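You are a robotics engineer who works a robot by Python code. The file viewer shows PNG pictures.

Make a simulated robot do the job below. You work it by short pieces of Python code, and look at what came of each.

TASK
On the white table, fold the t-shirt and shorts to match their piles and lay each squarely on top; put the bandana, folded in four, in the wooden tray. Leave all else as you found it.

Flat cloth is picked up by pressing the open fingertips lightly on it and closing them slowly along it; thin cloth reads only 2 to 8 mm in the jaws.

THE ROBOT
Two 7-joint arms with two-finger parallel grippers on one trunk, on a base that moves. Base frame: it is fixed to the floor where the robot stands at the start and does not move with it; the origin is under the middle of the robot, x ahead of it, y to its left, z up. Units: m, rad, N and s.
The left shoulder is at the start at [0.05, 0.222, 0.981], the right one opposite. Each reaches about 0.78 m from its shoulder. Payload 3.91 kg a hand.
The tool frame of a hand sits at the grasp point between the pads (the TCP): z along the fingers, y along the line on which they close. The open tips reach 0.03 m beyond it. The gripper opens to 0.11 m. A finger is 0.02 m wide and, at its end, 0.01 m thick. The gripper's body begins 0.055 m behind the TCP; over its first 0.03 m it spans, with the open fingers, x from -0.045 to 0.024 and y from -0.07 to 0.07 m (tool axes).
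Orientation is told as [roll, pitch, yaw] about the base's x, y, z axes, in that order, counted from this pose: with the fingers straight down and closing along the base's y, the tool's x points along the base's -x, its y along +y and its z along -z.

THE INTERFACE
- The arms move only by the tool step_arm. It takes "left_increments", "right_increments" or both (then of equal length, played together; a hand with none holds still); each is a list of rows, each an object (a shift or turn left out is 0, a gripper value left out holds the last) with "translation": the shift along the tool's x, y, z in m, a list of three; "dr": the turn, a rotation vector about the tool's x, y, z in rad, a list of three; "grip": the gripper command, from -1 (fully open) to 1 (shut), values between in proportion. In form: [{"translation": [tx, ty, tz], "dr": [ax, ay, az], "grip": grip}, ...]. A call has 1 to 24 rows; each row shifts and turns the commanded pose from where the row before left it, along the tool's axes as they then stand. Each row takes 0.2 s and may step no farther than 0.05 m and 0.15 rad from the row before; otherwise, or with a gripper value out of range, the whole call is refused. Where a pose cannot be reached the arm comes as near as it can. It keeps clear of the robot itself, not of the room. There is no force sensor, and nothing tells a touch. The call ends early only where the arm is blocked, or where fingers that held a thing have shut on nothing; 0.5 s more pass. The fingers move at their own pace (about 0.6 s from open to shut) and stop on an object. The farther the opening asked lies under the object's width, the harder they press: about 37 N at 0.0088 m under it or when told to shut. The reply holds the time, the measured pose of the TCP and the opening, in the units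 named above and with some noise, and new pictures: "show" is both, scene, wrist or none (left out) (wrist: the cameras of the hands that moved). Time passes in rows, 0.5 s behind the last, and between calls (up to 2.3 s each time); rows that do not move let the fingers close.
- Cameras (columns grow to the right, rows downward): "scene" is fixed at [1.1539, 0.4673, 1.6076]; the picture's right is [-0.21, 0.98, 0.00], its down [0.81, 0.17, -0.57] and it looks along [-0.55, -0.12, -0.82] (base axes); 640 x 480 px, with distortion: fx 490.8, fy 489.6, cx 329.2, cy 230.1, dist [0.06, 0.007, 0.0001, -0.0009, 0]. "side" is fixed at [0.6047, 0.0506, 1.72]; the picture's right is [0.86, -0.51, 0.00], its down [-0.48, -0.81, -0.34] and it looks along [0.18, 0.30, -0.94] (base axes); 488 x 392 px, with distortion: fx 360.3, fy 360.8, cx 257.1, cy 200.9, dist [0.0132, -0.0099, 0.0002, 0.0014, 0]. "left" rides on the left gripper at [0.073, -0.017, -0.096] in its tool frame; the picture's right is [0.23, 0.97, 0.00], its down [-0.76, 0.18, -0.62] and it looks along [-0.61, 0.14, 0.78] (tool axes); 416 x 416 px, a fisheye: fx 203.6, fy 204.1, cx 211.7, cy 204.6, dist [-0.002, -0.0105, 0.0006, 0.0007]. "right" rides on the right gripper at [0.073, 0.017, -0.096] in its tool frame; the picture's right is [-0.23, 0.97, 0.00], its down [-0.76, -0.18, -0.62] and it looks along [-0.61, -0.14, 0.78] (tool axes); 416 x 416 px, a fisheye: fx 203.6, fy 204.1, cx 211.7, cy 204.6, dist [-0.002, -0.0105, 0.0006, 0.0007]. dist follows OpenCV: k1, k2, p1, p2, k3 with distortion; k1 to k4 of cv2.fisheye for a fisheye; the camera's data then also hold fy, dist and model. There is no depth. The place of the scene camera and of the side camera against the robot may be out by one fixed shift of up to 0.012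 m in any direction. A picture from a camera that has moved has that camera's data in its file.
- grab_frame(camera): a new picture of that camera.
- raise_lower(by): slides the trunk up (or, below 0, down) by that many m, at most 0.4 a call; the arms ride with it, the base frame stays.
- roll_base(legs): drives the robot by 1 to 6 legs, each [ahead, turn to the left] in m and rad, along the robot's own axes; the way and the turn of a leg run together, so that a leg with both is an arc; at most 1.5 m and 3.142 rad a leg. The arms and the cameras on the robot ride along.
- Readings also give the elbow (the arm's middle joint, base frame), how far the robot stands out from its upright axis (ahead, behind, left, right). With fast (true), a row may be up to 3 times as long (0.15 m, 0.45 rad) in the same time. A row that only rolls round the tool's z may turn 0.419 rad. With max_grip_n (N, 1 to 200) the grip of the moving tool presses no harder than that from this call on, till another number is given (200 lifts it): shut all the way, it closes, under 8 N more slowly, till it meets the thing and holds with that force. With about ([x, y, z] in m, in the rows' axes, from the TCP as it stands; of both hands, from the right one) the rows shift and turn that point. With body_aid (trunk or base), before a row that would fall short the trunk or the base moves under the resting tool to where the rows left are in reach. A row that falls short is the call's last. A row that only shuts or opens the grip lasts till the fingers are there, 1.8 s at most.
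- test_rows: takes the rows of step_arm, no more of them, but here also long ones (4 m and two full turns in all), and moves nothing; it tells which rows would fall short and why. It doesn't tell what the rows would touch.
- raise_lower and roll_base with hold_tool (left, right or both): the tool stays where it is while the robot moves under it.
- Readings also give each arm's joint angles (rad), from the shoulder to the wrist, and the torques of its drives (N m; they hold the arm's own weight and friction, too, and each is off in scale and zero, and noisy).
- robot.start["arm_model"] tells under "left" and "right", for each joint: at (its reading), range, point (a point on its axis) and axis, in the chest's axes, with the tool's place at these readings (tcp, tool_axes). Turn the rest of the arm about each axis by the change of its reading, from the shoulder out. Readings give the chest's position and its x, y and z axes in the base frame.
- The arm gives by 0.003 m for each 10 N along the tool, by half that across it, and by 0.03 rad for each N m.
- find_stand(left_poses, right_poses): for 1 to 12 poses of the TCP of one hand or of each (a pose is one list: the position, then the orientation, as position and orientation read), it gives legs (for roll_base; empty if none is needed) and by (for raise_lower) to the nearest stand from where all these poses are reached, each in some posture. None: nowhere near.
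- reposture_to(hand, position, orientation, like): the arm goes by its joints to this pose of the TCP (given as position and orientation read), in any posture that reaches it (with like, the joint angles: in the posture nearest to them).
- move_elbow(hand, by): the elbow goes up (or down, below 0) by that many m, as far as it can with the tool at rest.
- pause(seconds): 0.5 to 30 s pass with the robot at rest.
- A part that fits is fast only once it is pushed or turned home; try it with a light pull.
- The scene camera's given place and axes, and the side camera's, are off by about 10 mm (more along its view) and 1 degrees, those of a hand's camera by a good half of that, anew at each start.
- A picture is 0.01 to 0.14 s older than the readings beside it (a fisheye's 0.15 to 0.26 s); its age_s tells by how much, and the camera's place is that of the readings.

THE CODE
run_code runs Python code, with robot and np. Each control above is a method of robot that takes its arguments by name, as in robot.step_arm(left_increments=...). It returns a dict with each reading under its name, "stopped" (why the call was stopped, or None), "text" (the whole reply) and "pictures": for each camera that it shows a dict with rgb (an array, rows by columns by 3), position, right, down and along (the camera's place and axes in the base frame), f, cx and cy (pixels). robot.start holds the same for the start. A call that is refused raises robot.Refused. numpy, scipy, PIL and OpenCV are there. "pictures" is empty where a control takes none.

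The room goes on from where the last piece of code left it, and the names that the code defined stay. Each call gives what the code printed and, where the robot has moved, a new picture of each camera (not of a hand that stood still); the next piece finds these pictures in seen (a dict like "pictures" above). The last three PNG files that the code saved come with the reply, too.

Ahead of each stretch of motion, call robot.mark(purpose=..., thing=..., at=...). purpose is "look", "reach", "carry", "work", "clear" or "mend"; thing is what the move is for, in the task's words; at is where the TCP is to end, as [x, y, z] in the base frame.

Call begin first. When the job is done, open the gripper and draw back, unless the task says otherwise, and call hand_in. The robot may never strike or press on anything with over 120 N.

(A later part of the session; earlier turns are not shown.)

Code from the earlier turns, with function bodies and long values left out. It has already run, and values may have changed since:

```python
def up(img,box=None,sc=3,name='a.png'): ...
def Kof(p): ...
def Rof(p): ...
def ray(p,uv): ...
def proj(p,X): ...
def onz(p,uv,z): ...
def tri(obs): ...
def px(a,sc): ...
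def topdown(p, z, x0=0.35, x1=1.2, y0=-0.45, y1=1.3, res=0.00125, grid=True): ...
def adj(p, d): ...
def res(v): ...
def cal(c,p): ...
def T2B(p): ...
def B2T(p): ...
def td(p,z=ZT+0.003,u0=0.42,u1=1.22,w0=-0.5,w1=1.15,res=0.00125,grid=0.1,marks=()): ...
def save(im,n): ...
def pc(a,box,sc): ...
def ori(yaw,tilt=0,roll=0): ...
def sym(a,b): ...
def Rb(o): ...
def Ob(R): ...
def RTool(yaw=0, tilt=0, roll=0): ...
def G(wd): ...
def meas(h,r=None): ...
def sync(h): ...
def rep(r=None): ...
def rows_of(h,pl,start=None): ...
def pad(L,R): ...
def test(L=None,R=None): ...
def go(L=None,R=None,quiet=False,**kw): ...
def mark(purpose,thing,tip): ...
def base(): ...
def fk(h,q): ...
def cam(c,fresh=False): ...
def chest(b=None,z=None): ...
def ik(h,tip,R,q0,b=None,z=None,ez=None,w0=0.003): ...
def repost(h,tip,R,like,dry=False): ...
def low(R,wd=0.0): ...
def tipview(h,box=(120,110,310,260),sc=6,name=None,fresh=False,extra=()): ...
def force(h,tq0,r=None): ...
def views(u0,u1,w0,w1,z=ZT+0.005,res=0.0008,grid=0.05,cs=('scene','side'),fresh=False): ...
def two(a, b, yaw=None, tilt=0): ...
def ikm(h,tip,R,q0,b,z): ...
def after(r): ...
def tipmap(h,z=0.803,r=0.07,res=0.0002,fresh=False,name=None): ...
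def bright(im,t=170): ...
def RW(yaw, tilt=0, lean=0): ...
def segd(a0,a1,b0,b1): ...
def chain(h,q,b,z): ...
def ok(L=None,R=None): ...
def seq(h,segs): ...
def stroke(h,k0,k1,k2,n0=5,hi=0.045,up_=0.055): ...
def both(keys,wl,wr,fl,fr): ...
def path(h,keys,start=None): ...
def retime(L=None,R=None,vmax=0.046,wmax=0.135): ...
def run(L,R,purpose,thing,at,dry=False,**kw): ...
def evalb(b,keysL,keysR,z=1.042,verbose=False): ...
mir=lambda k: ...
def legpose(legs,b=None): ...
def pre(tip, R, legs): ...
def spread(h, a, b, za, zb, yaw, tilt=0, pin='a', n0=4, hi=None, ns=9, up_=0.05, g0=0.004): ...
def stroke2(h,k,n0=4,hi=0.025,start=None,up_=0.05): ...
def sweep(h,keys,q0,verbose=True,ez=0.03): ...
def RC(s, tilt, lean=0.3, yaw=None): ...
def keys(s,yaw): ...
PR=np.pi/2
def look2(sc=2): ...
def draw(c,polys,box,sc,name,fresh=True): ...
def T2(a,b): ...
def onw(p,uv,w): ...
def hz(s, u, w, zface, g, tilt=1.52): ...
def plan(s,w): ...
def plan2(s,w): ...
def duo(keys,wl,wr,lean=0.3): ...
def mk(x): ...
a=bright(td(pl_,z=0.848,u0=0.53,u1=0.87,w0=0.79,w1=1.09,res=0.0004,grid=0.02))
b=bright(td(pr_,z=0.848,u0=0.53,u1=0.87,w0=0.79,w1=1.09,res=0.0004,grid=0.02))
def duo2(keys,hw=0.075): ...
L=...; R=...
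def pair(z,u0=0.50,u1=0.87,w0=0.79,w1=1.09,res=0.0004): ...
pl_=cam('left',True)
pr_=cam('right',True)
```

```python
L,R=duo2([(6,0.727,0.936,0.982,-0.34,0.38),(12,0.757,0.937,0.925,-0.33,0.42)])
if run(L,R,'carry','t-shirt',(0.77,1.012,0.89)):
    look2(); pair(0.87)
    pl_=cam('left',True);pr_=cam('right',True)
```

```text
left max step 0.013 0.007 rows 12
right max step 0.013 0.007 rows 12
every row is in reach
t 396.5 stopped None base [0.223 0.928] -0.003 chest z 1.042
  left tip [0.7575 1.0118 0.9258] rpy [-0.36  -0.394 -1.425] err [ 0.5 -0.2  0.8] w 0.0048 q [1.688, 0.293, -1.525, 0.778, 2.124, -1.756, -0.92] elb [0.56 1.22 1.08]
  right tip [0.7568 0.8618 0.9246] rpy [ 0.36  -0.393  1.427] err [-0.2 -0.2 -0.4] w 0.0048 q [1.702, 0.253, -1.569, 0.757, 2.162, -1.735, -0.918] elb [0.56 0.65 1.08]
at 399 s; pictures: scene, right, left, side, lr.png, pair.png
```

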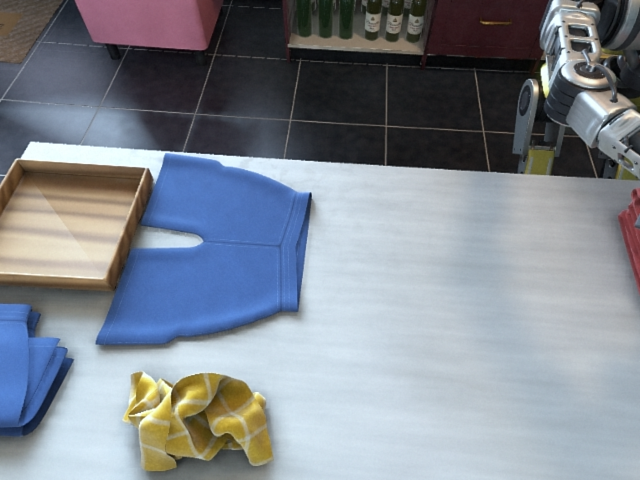

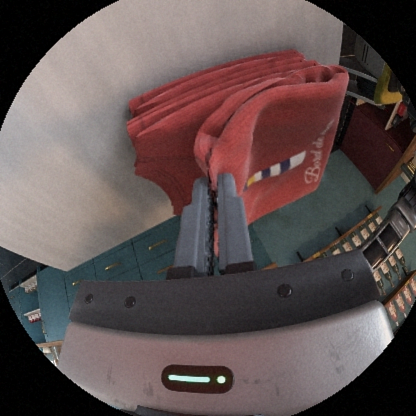

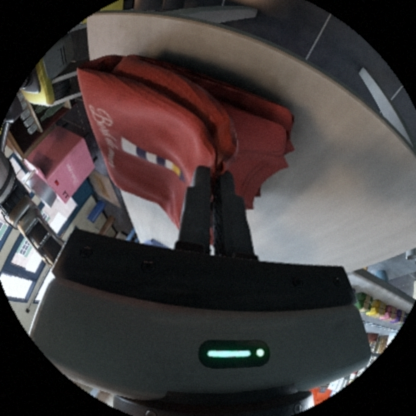

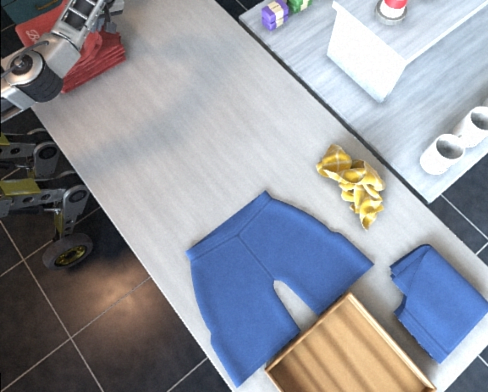

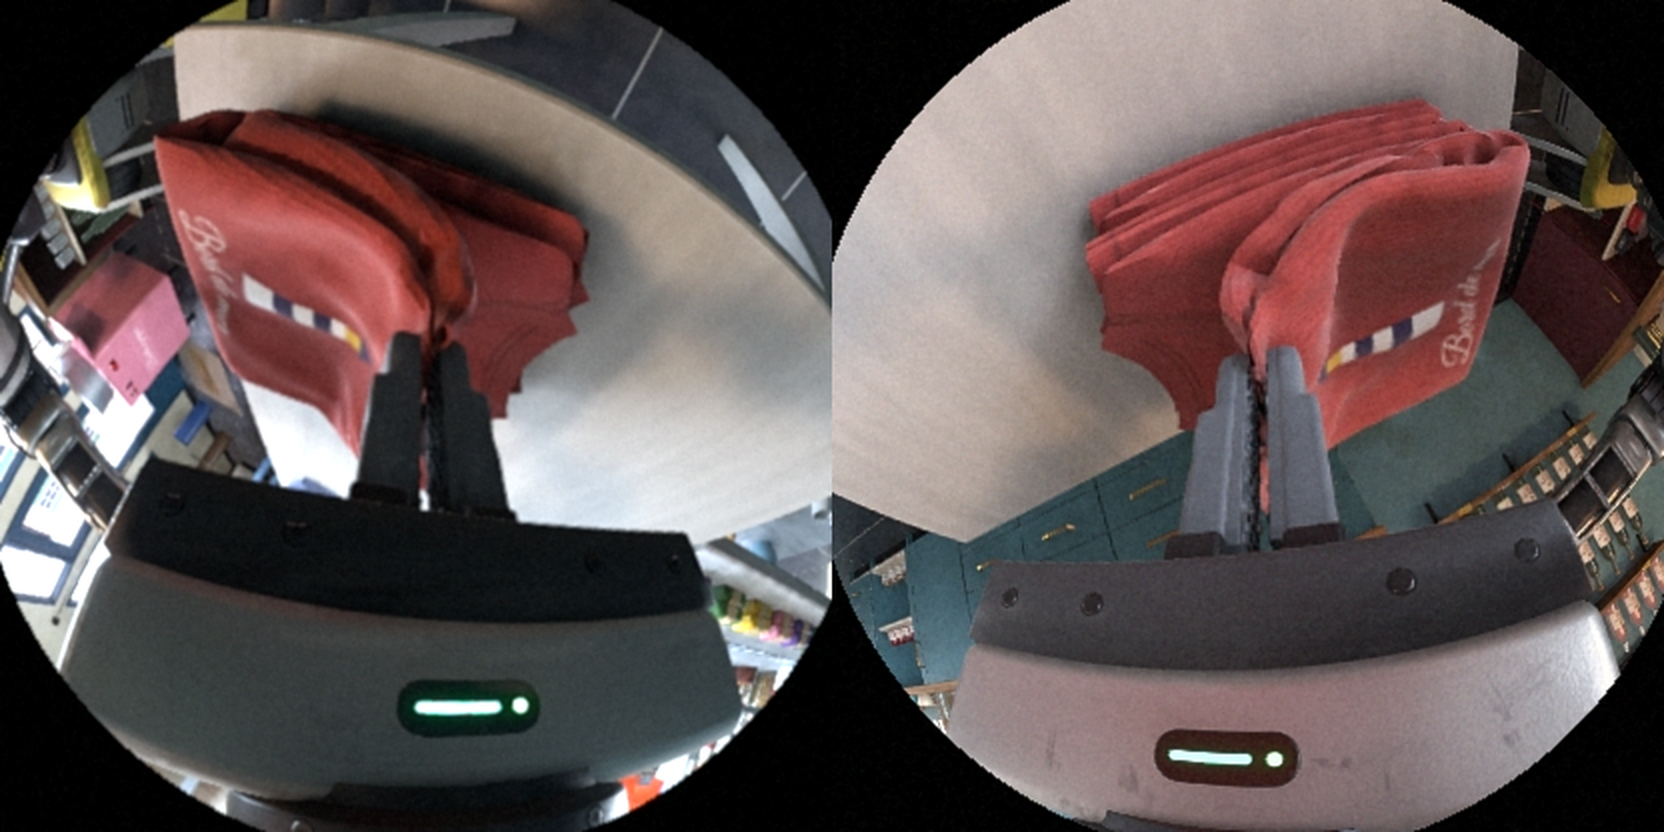

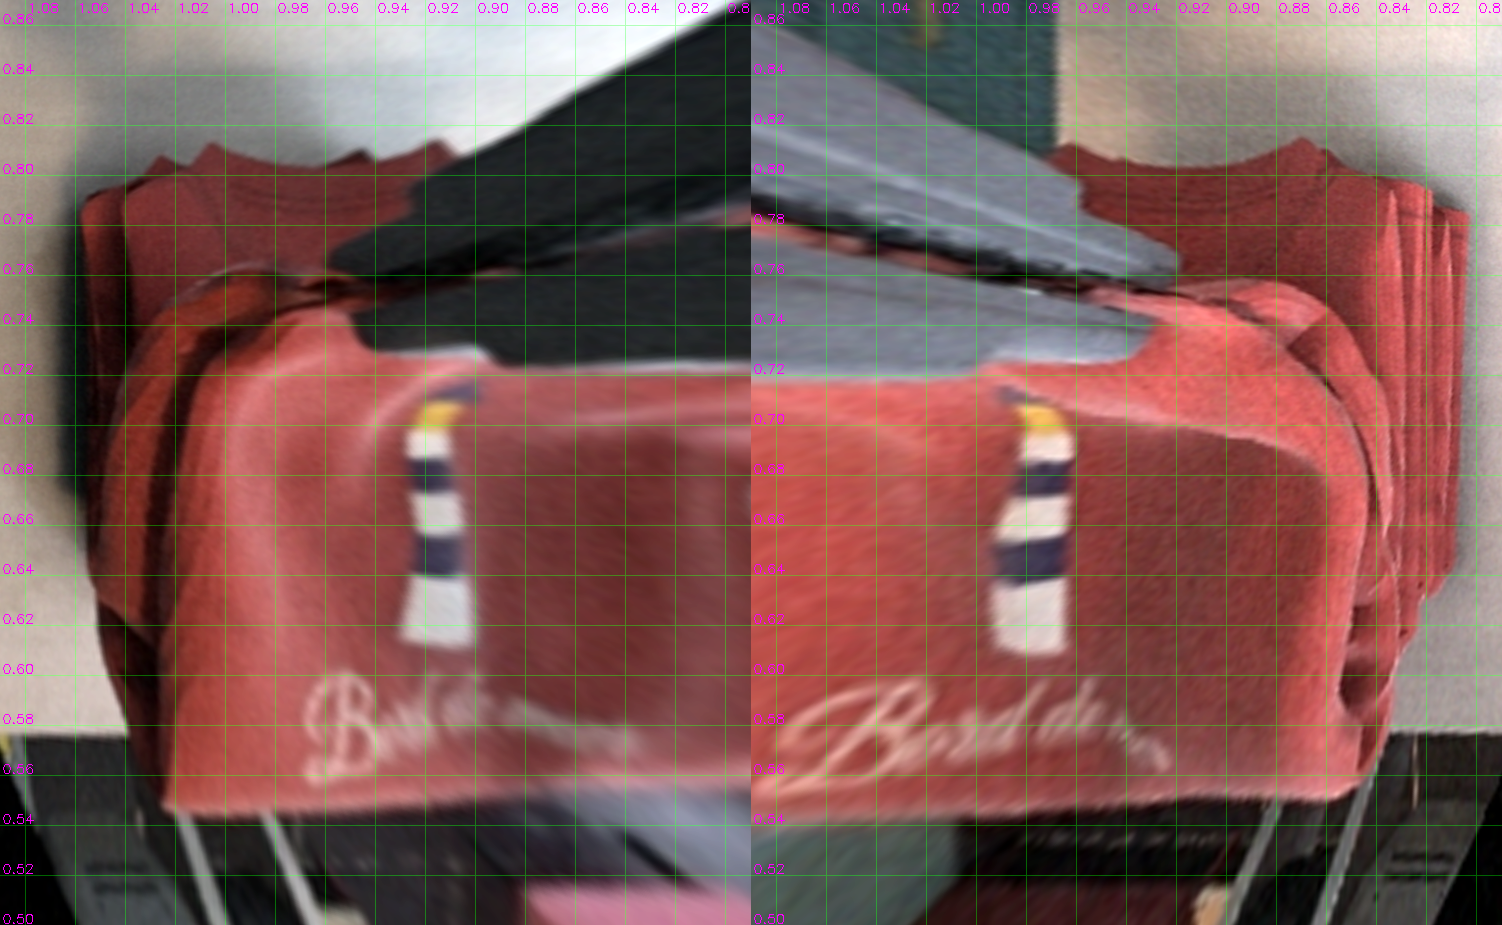

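```python
def tri2(pa,a,pb,b,z):
    # a,b: apparent (u,w) at height z in the two cameras
    X,e=tri([(pa,proj(pa,T2B(np.r_[a,z]))[0]),(pb,proj(pb,T2B(np.r_[b,z]))[0])]); return B2T(X).round(4),round(e,4)
print('base',tri2(pl_,(0.612,0.915),pr_,(0.609,0.979),0.87),'yellow',tri2(pl_,(0.704,0.915),pr_,(0.702,0.975),0.87))
print('B',tri2(pl_,(0.558,0.965),pr_,(0.551,1.085),0.87))
print('left corner',[onw(pl_,px((156,138),2),w) for w in(1.035,1.045)],'right corner',[onw(pr_,px((1528-832,145),2),w) for w in(0.835,0.845)])
print('pile collar',tri2(pl_,(0.812,1.005),pr_,(0.812,0.962),0.87),tri2(pl_,(0.813,0.913),pr_,(0.814,0.871),0.87))
up(cam('side',True)['rgb'],(0,0,160,130),6,'s.png')
up(cam('scene',True)['rgb'],(580,160,640,320),6,'s2.png')
```

```text
base (array([0.6327, 0.9439, 0.8897]), np.float64(0.0007)) yellow (array([0.7116, 0.9426, 0.8887]), np.float64(0.0008))
B (array([0.604 , 1.0014, 0.9024]), np.float64(0.001))
left corner [array([0.5732, 1.035 , 0.8857]), array([0.5938, 1.045 , 0.8991])] right corner [array([0.5818, 0.835 , 0.8874]), array([0.5619, 0.845 , 0.8745])]
pile collar (array([0.8176, 0.9898, 0.8527]), np.float64(0.0003)) (array([0.8192, 0.8868, 0.853 ]), np.float64(0.0008))
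at 400 s; pictures: s.png, s2.png
```

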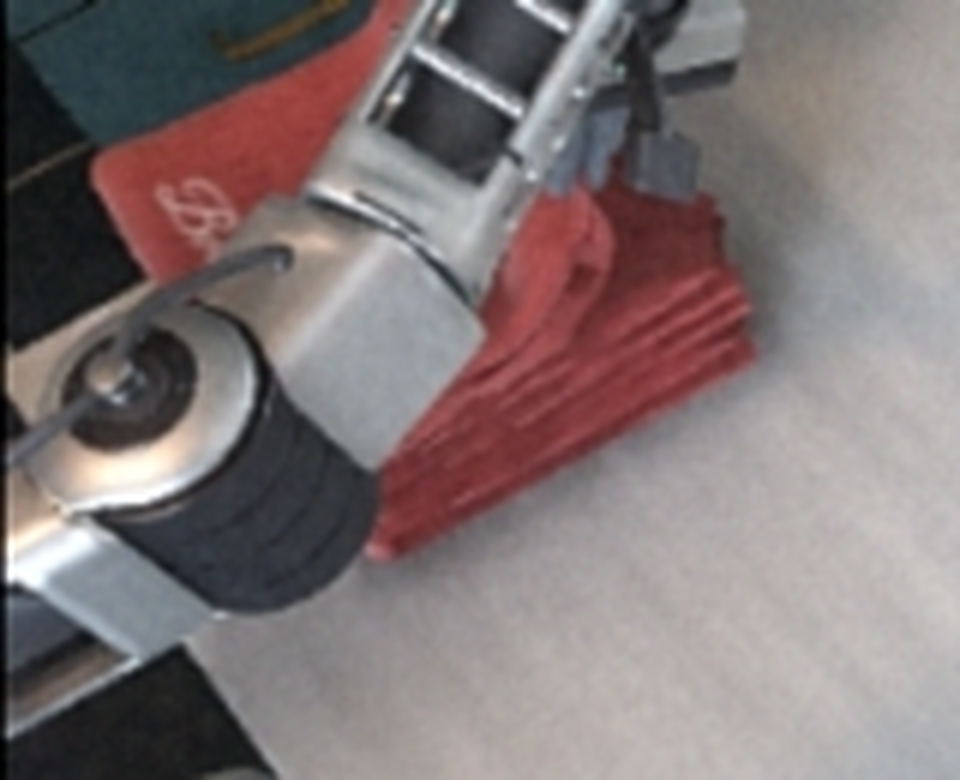

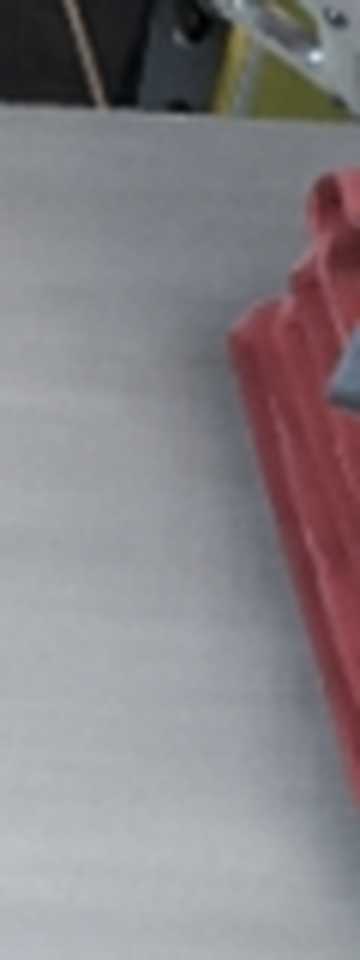

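```python
L,R=duo2([(6,0.779,0.935,0.893,-0.22,0.42)])
L2,R2=[],[]
L+=path('left',[(1,None),(7,(0.806,1.010,0.893),RC(1,-0.05,0.42),0.055),(8,None)],L[-1])
R+=path('right',[(1,None),(7,(0.806,0.860,0.893),RC(-1,-0.05,0.42,PR),0.055),(8,None)],R[-1])
if run(L,R,'carry','t-shirt',(0.806,1.01,0.893)):
    look2(); up(cam('side',True)['rgb'],(0,0,160,130),6,'s.png')
```

```text
left max step 0.006 0.028 rows 14
right max step 0.006 0.028 rows 14
every row is in reach
t 403.5 stopped None base [0.223 0.928] -0.003 chest z 1.0413
  left tip [0.8066 1.0099 0.8942] rpy [-0.056 -0.417 -1.547] err [ 0.6 -0.1  1.2] w 0.0554 q [1.667, 0.33, -1.566, 0.86, 1.998, -1.484, -1.021] elb [0.56 1.23 1.07]
  right tip [0.8055 0.8601 0.8931] rpy [ 0.056 -0.419  1.549] err [-0.5  0.1  0.1] w 0.055 q [1.684, 0.3, -1.613, 0.848, 2.042, -1.459, -1.023] elb [0.56 0.64 1.07]
at 404 s; pictures: scene, right, left, side, lr.png, s.png
```

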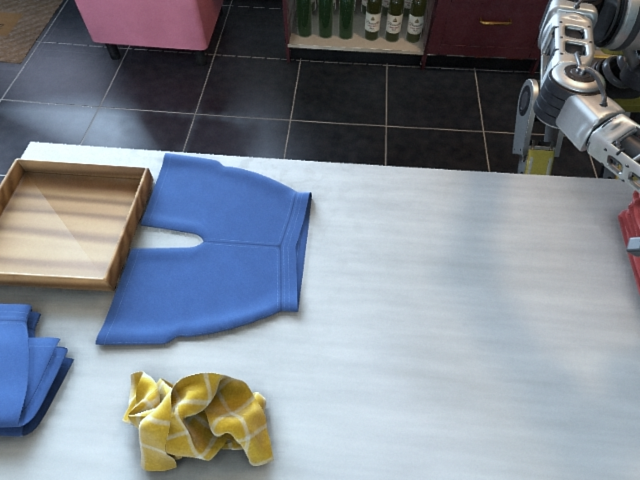

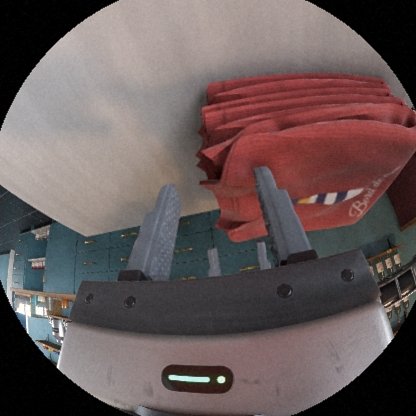

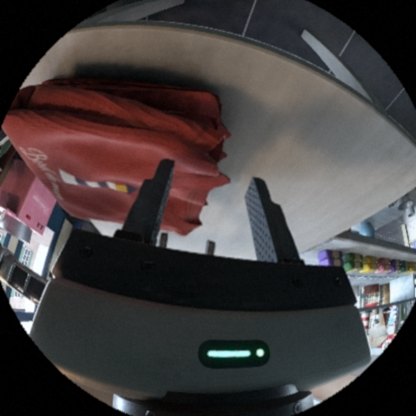

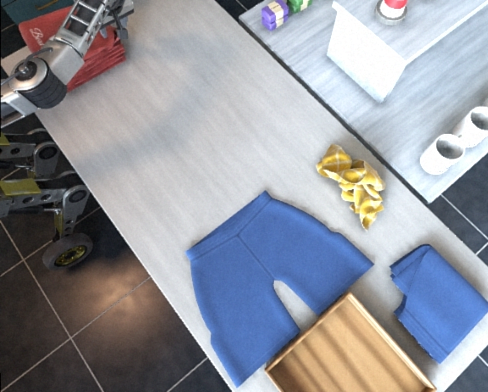

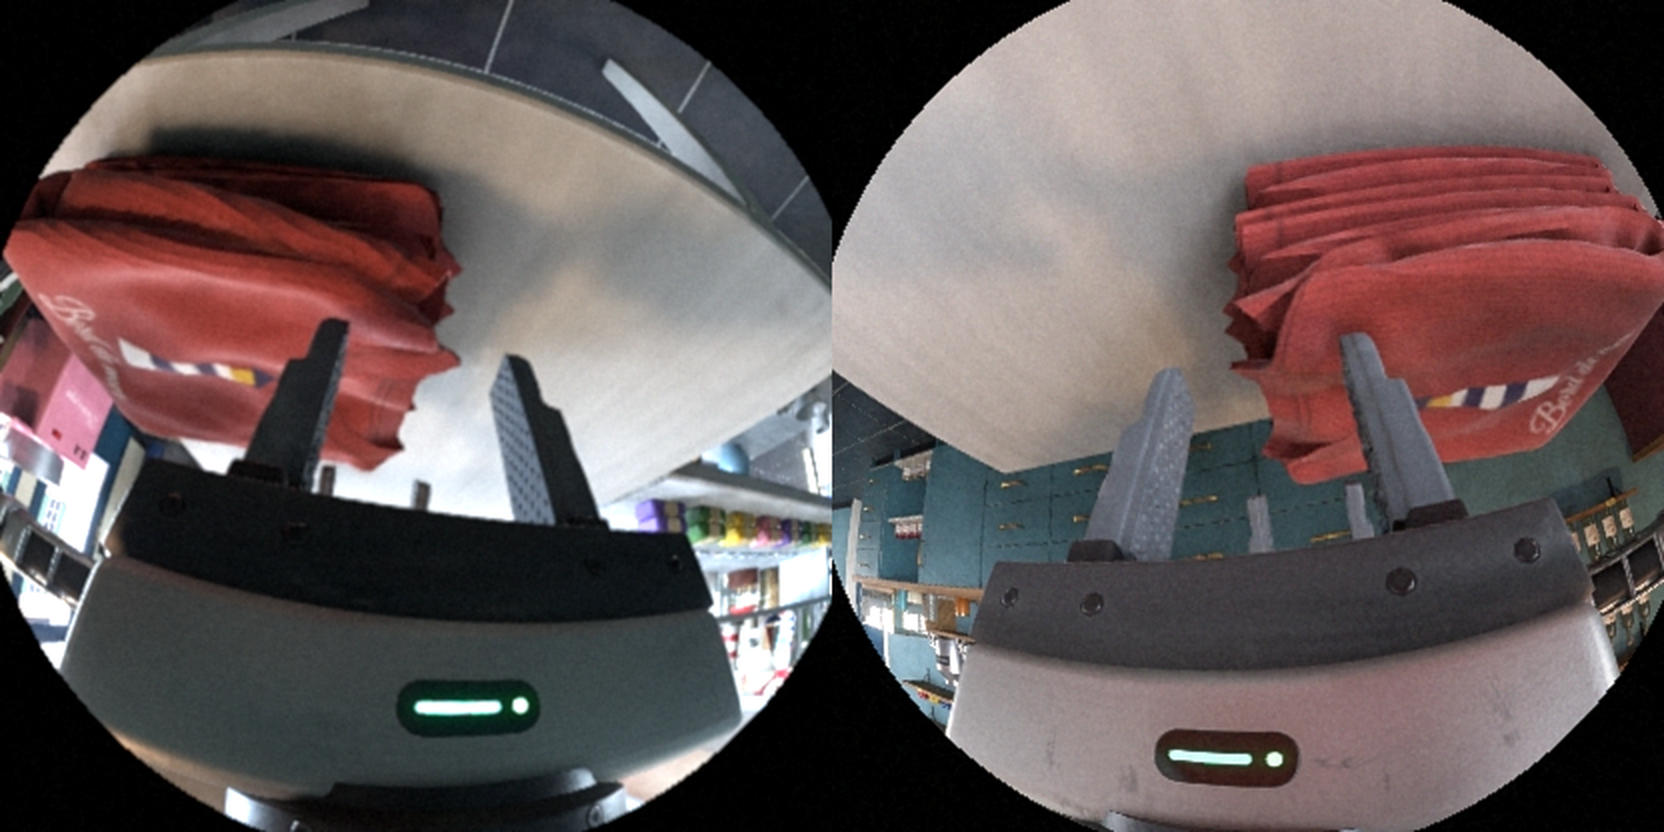

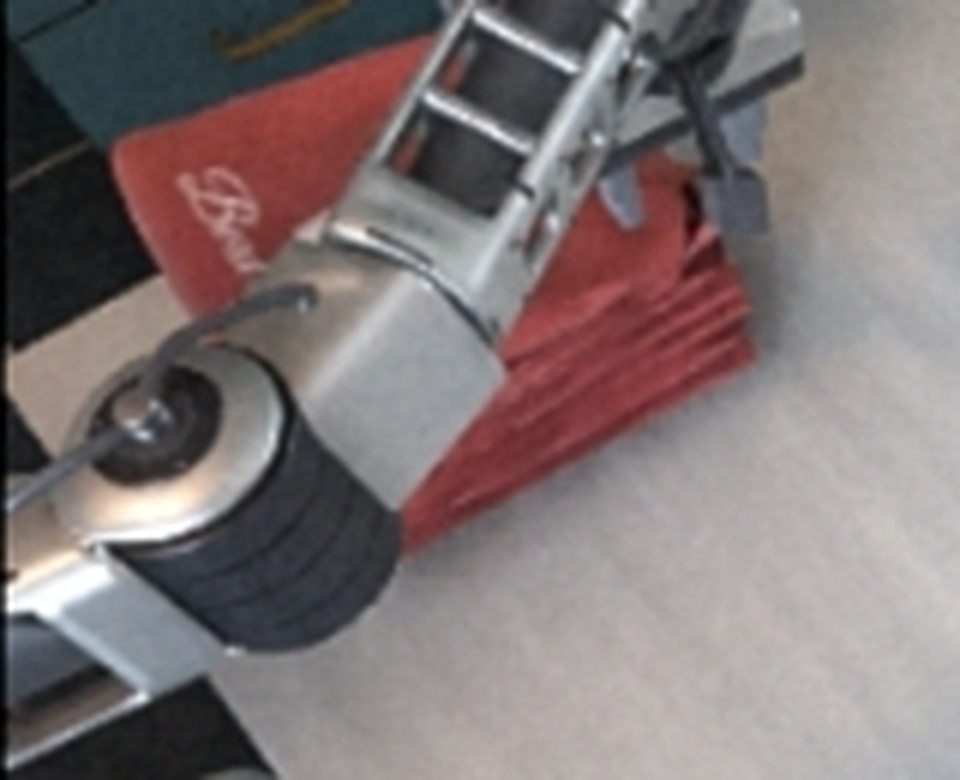

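```python
L,R=duo2([(3,0.795,0.935,0.945,0.0,0.38,0.055),(10,0.68,0.935,1.03,0.1,0.3,0.04)],hw=0.085)
if run(L,R,'clear','t-shirt',(0.68,1.02,1.03)):
    look2(); pair(0.88,u0=0.53); up(cam('side',True)['rgb'],(0,0,160,130),6,'s.png')
```

```text
left max step 0.024 0.021 rows 10
right max step 0.024 0.021 rows 10
every row is in reach
t 406.2 stopped None base [0.223 0.928] -0.003 chest z 1.0431
  left tip [0.6805 1.02   1.0314] rpy [ 0.101 -0.298 -1.598] err [0.5 0.  1.4] w 0.0391 q [2.007, 0.625, -1.522, 1.585, 2.014, -1.555, -0.546] elb [0.5  1.31 1.15]
  right tip [0.6797 0.8501 1.0302] rpy [-0.099 -0.302  1.598] err [-0.3  0.1  0.2] w 0.04 q [2.047, 0.595, -1.583, 1.576, 2.051, -1.51, -0.55] elb [0.5  0.56 1.16]
at 406 s; pictures: scene, right, left, side, lr.png, pair.png, s.png
```

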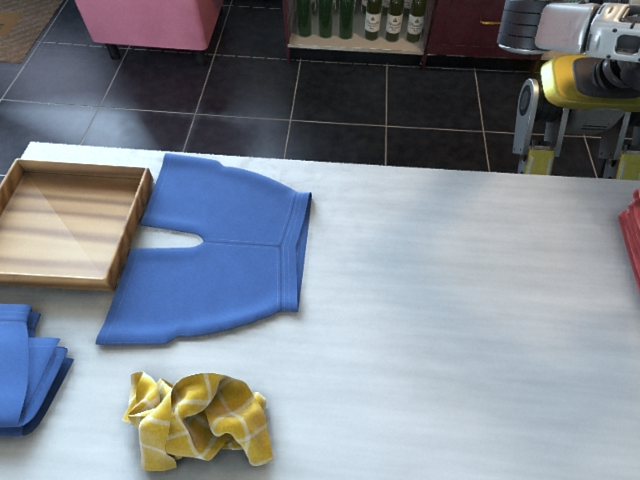

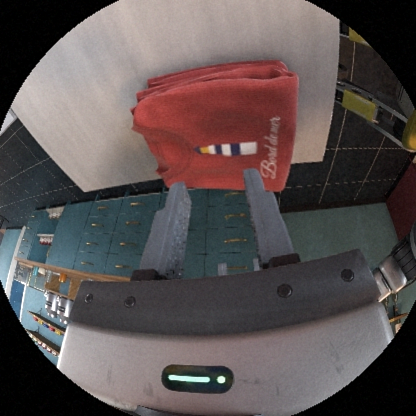

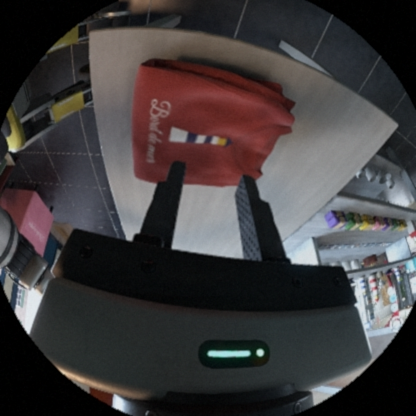

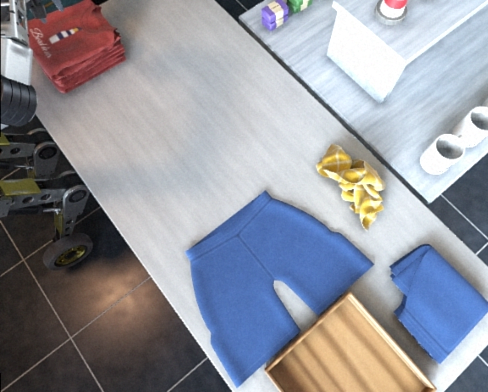

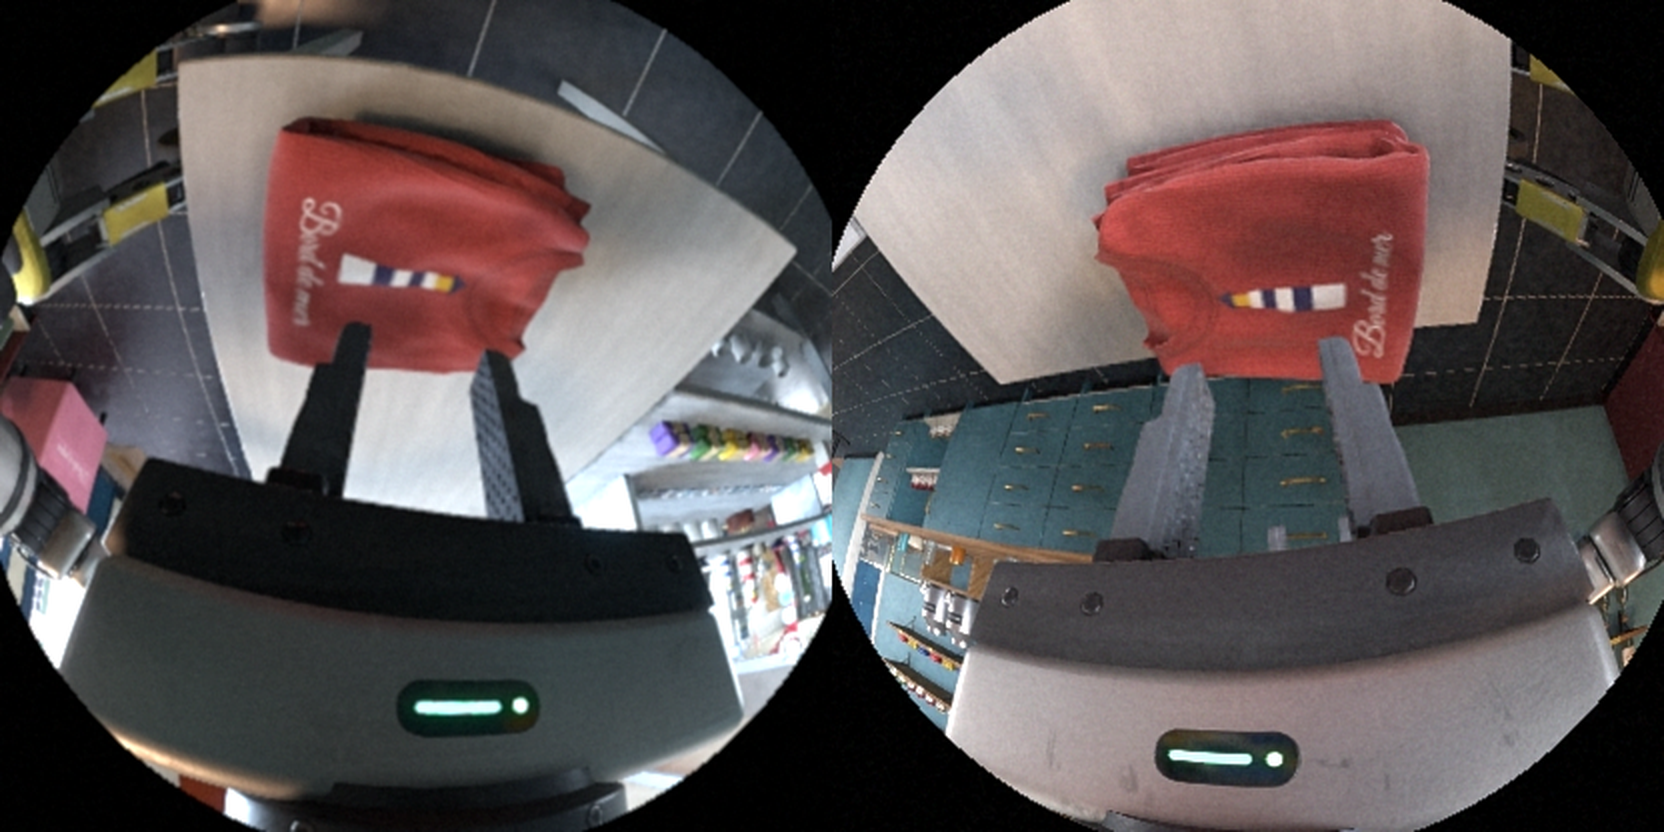

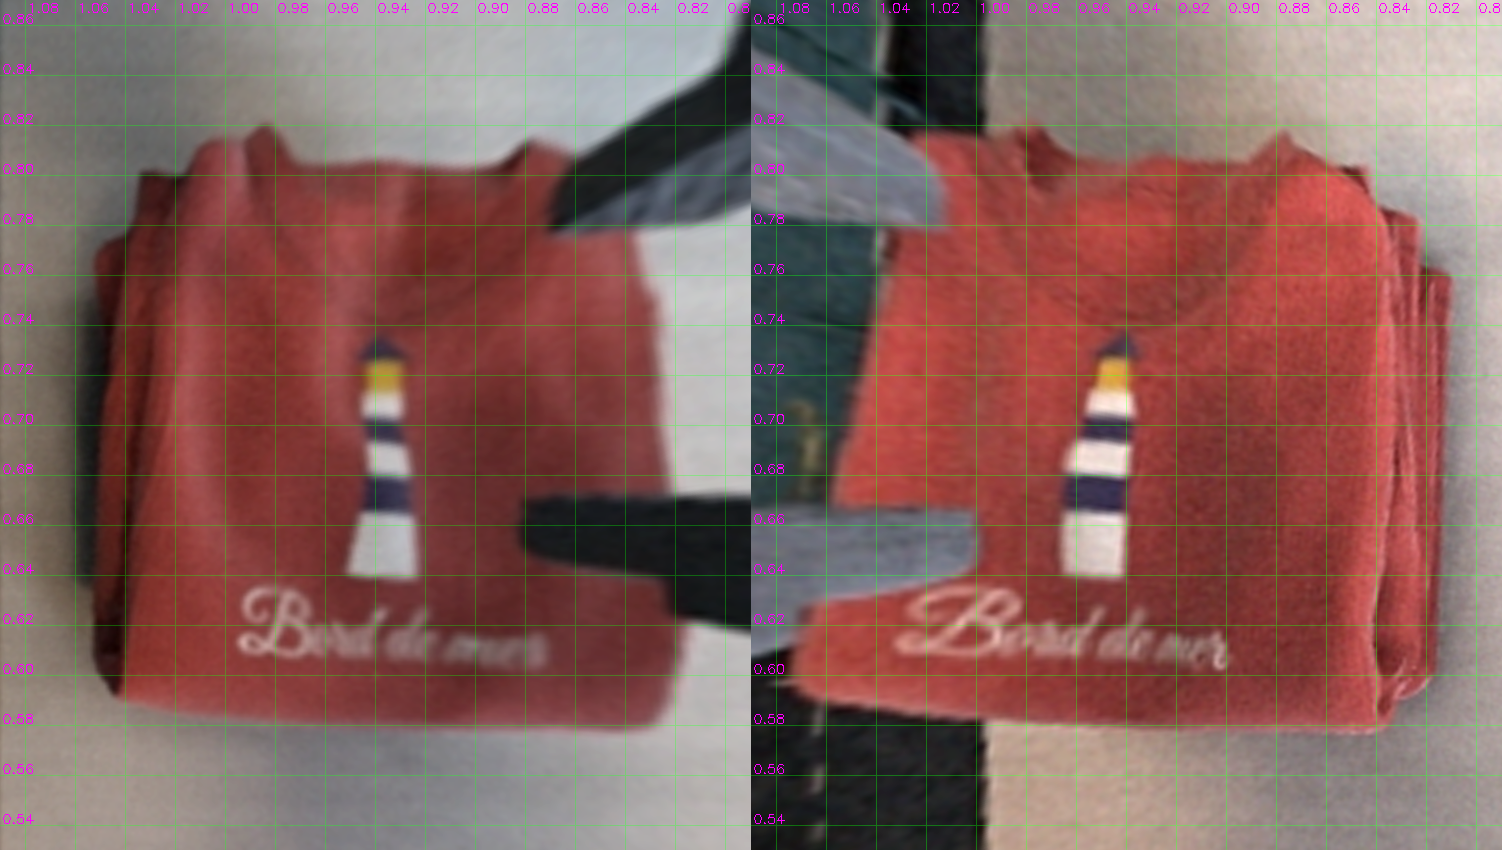

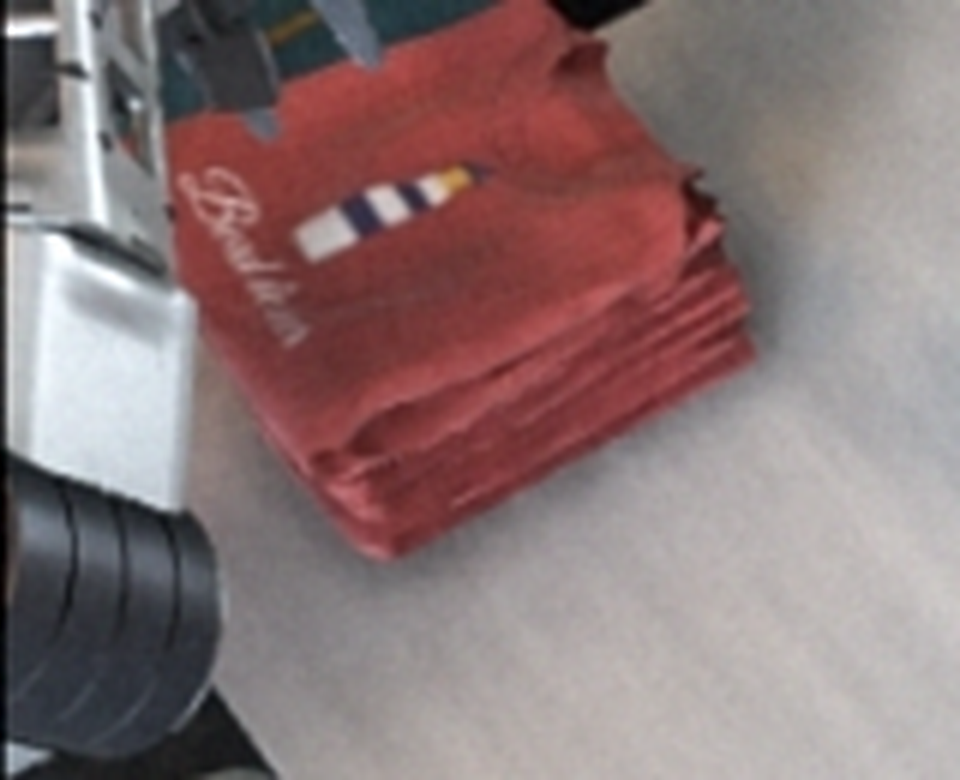

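```python
pl_=cam('left',True);pr_=cam('right',True)
def heights(pa,pb,pts,zs,r=0.012,res=0.001):
    out=[]
    for (u,w) in pts:
        best=[]
        for z in zs:
            a=td(pa,z=z,u0=u-r,u1=u+r,w0=w-r,w1=w+r,res=res,grid=0).astype(float)[...,1];b=td(pb,z=z,u0=u-r,u1=u+r,w0=w-r,w1=w+r,res=res,grid=0).astype(float)[...,1]
            a-=a.mean();b-=b.mean();best.append((a*b).sum()/np.sqrt((a*a).sum()*(b*b).sum()+1e-9))
        i=int(np.argmax(best));out.append((u,w,round(float(zs[i]),3),round(float(best[i]),2)))
    return out
for o in heights(pl_,pr_,[(0.62,0.995),(0.615,0.96),(0.612,0.92),(0.612,0.89),(0.645,0.944),(0.68,0.942),(0.72,0.938)],np.arange(0.86,0.92,0.001)): print(o)
up(bright(pl_['rgb']),(120,45,310,195),5.5,'l.png');up(bright(pr_['rgb']),(120,50,310,200),5.5,'r.png')
```

```text
(0.62, 0.995, 0.898, 0.58)
(0.615, 0.96, 0.889, 0.9)
(0.612, 0.92, 0.889, 0.94)
(0.612, 0.89, 0.896, 0.89)
(0.645, 0.944, 0.89, 0.97)
(0.68, 0.942, 0.889, 0.86)
(0.72, 0.938, 0.886, 0.97)
at 406 s; pictures: l.png, r.png
```

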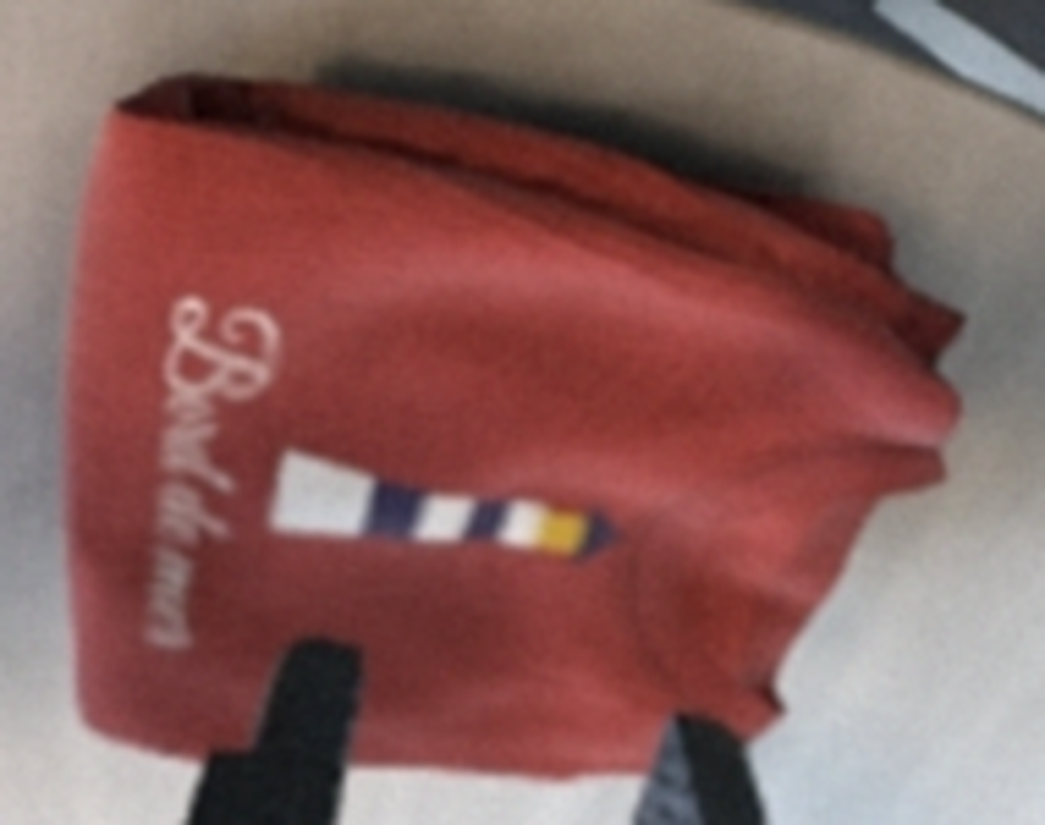

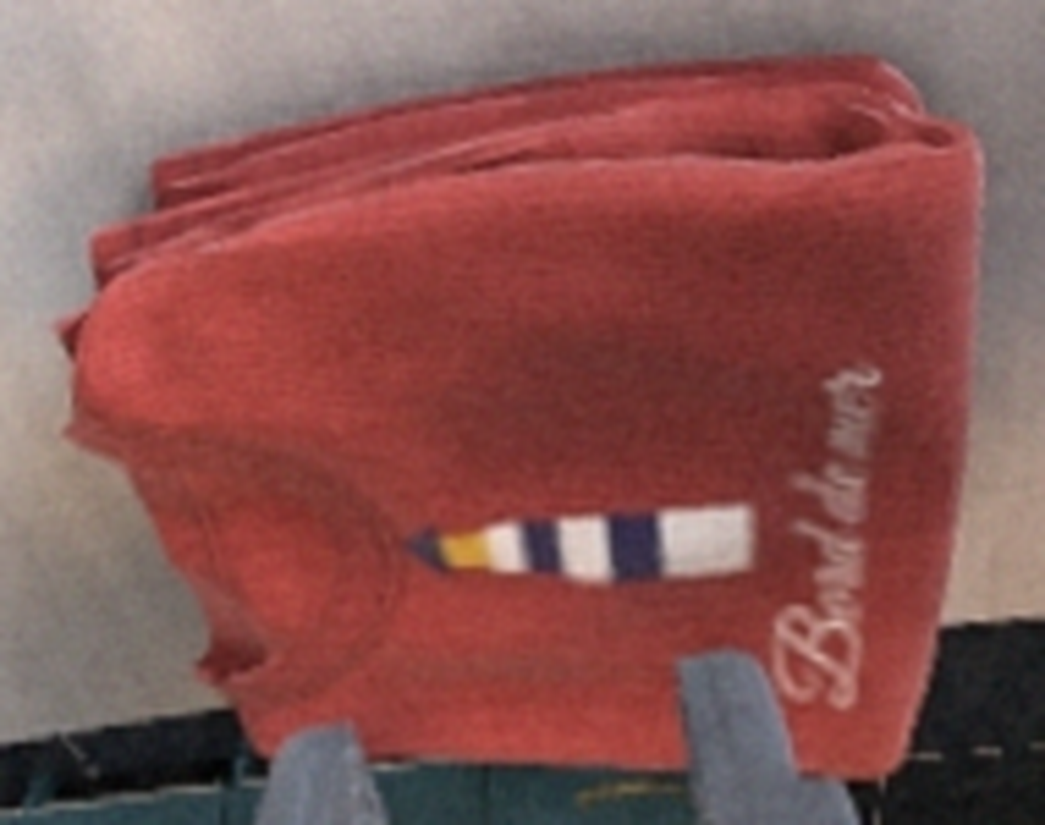

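```python
L,R=duo2([(6,0.630,0.939,0.915,0.0,0.15,0.04),(10,0.628,0.939,0.868,0.0,0.15)],hw=0.079)
L+=path('left',[(1,None),(4,(0.628,1.018,0.925)),(9,(0.62,1.03,1.0),RC(1,0.1,0.2))],L[-1])
R+=path('right',[(1,None),(4,(0.628,0.860,0.925)),(9,(0.62,0.845,1.0),RC(-1,0.1,0.2,PR))],R[-1])
if run(L,R,'work','t-shirt',(0.628,1.018,0.868)):
    pair(0.88,u0=0.53); up(cam('side',True)['rgb'],(0,0,160,130),6,'s.png'); look2()
    pl_=cam('left',True);pr_=cam('right',True)
    for o in heights(pl_,pr_,[(0.62,0.985),(0.615,0.96),(0.612,0.92),(0.612,0.89),(0.645,0.944),(0.68,0.942),(0.72,0.938)],np.arange(0.86,0.92,0.001)): print(o)
```

```text
left max step 0.024 0.03 rows 19
right max step 0.024 0.03 rows 19
every row is in reach
t 410.4 stopped None base [0.223 0.928] -0.003 chest z 1.042
  left tip [0.6206 1.0301 1.0013] rpy [ 0.099 -0.201 -1.587] err [0.6 0.1 1.3] w 0.0391 q [2.044, 0.714, -1.55, 1.88, 1.997, -1.546, -0.36] elb [0.49 1.33 1.15]
  right tip [0.6202 0.8444 1.0005] rpy [-0.099 -0.196  1.591] err [ 0.2 -0.6  0.5] w 0.04 q [2.094, 0.66, -1.616, 1.862, 2.025, -1.496, -0.358] elb [0.49 0.54 1.16]
(0.62, 0.985, 0.89, 0.58)
(0.615, 0.96, 0.887, 0.81)
(0.612, 0.92, 0.886, 0.75)
(0.612, 0.89, 0.89, 0.44)
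(0.645, 0.944, 0.89, 0.97)
(0.68, 0.942, 0.89, 0.85)
(0.72, 0.938, 0.884, 0.81)
at 410 s; pictures: scene, right, left, side, pair.png, s.png, lr.png
```

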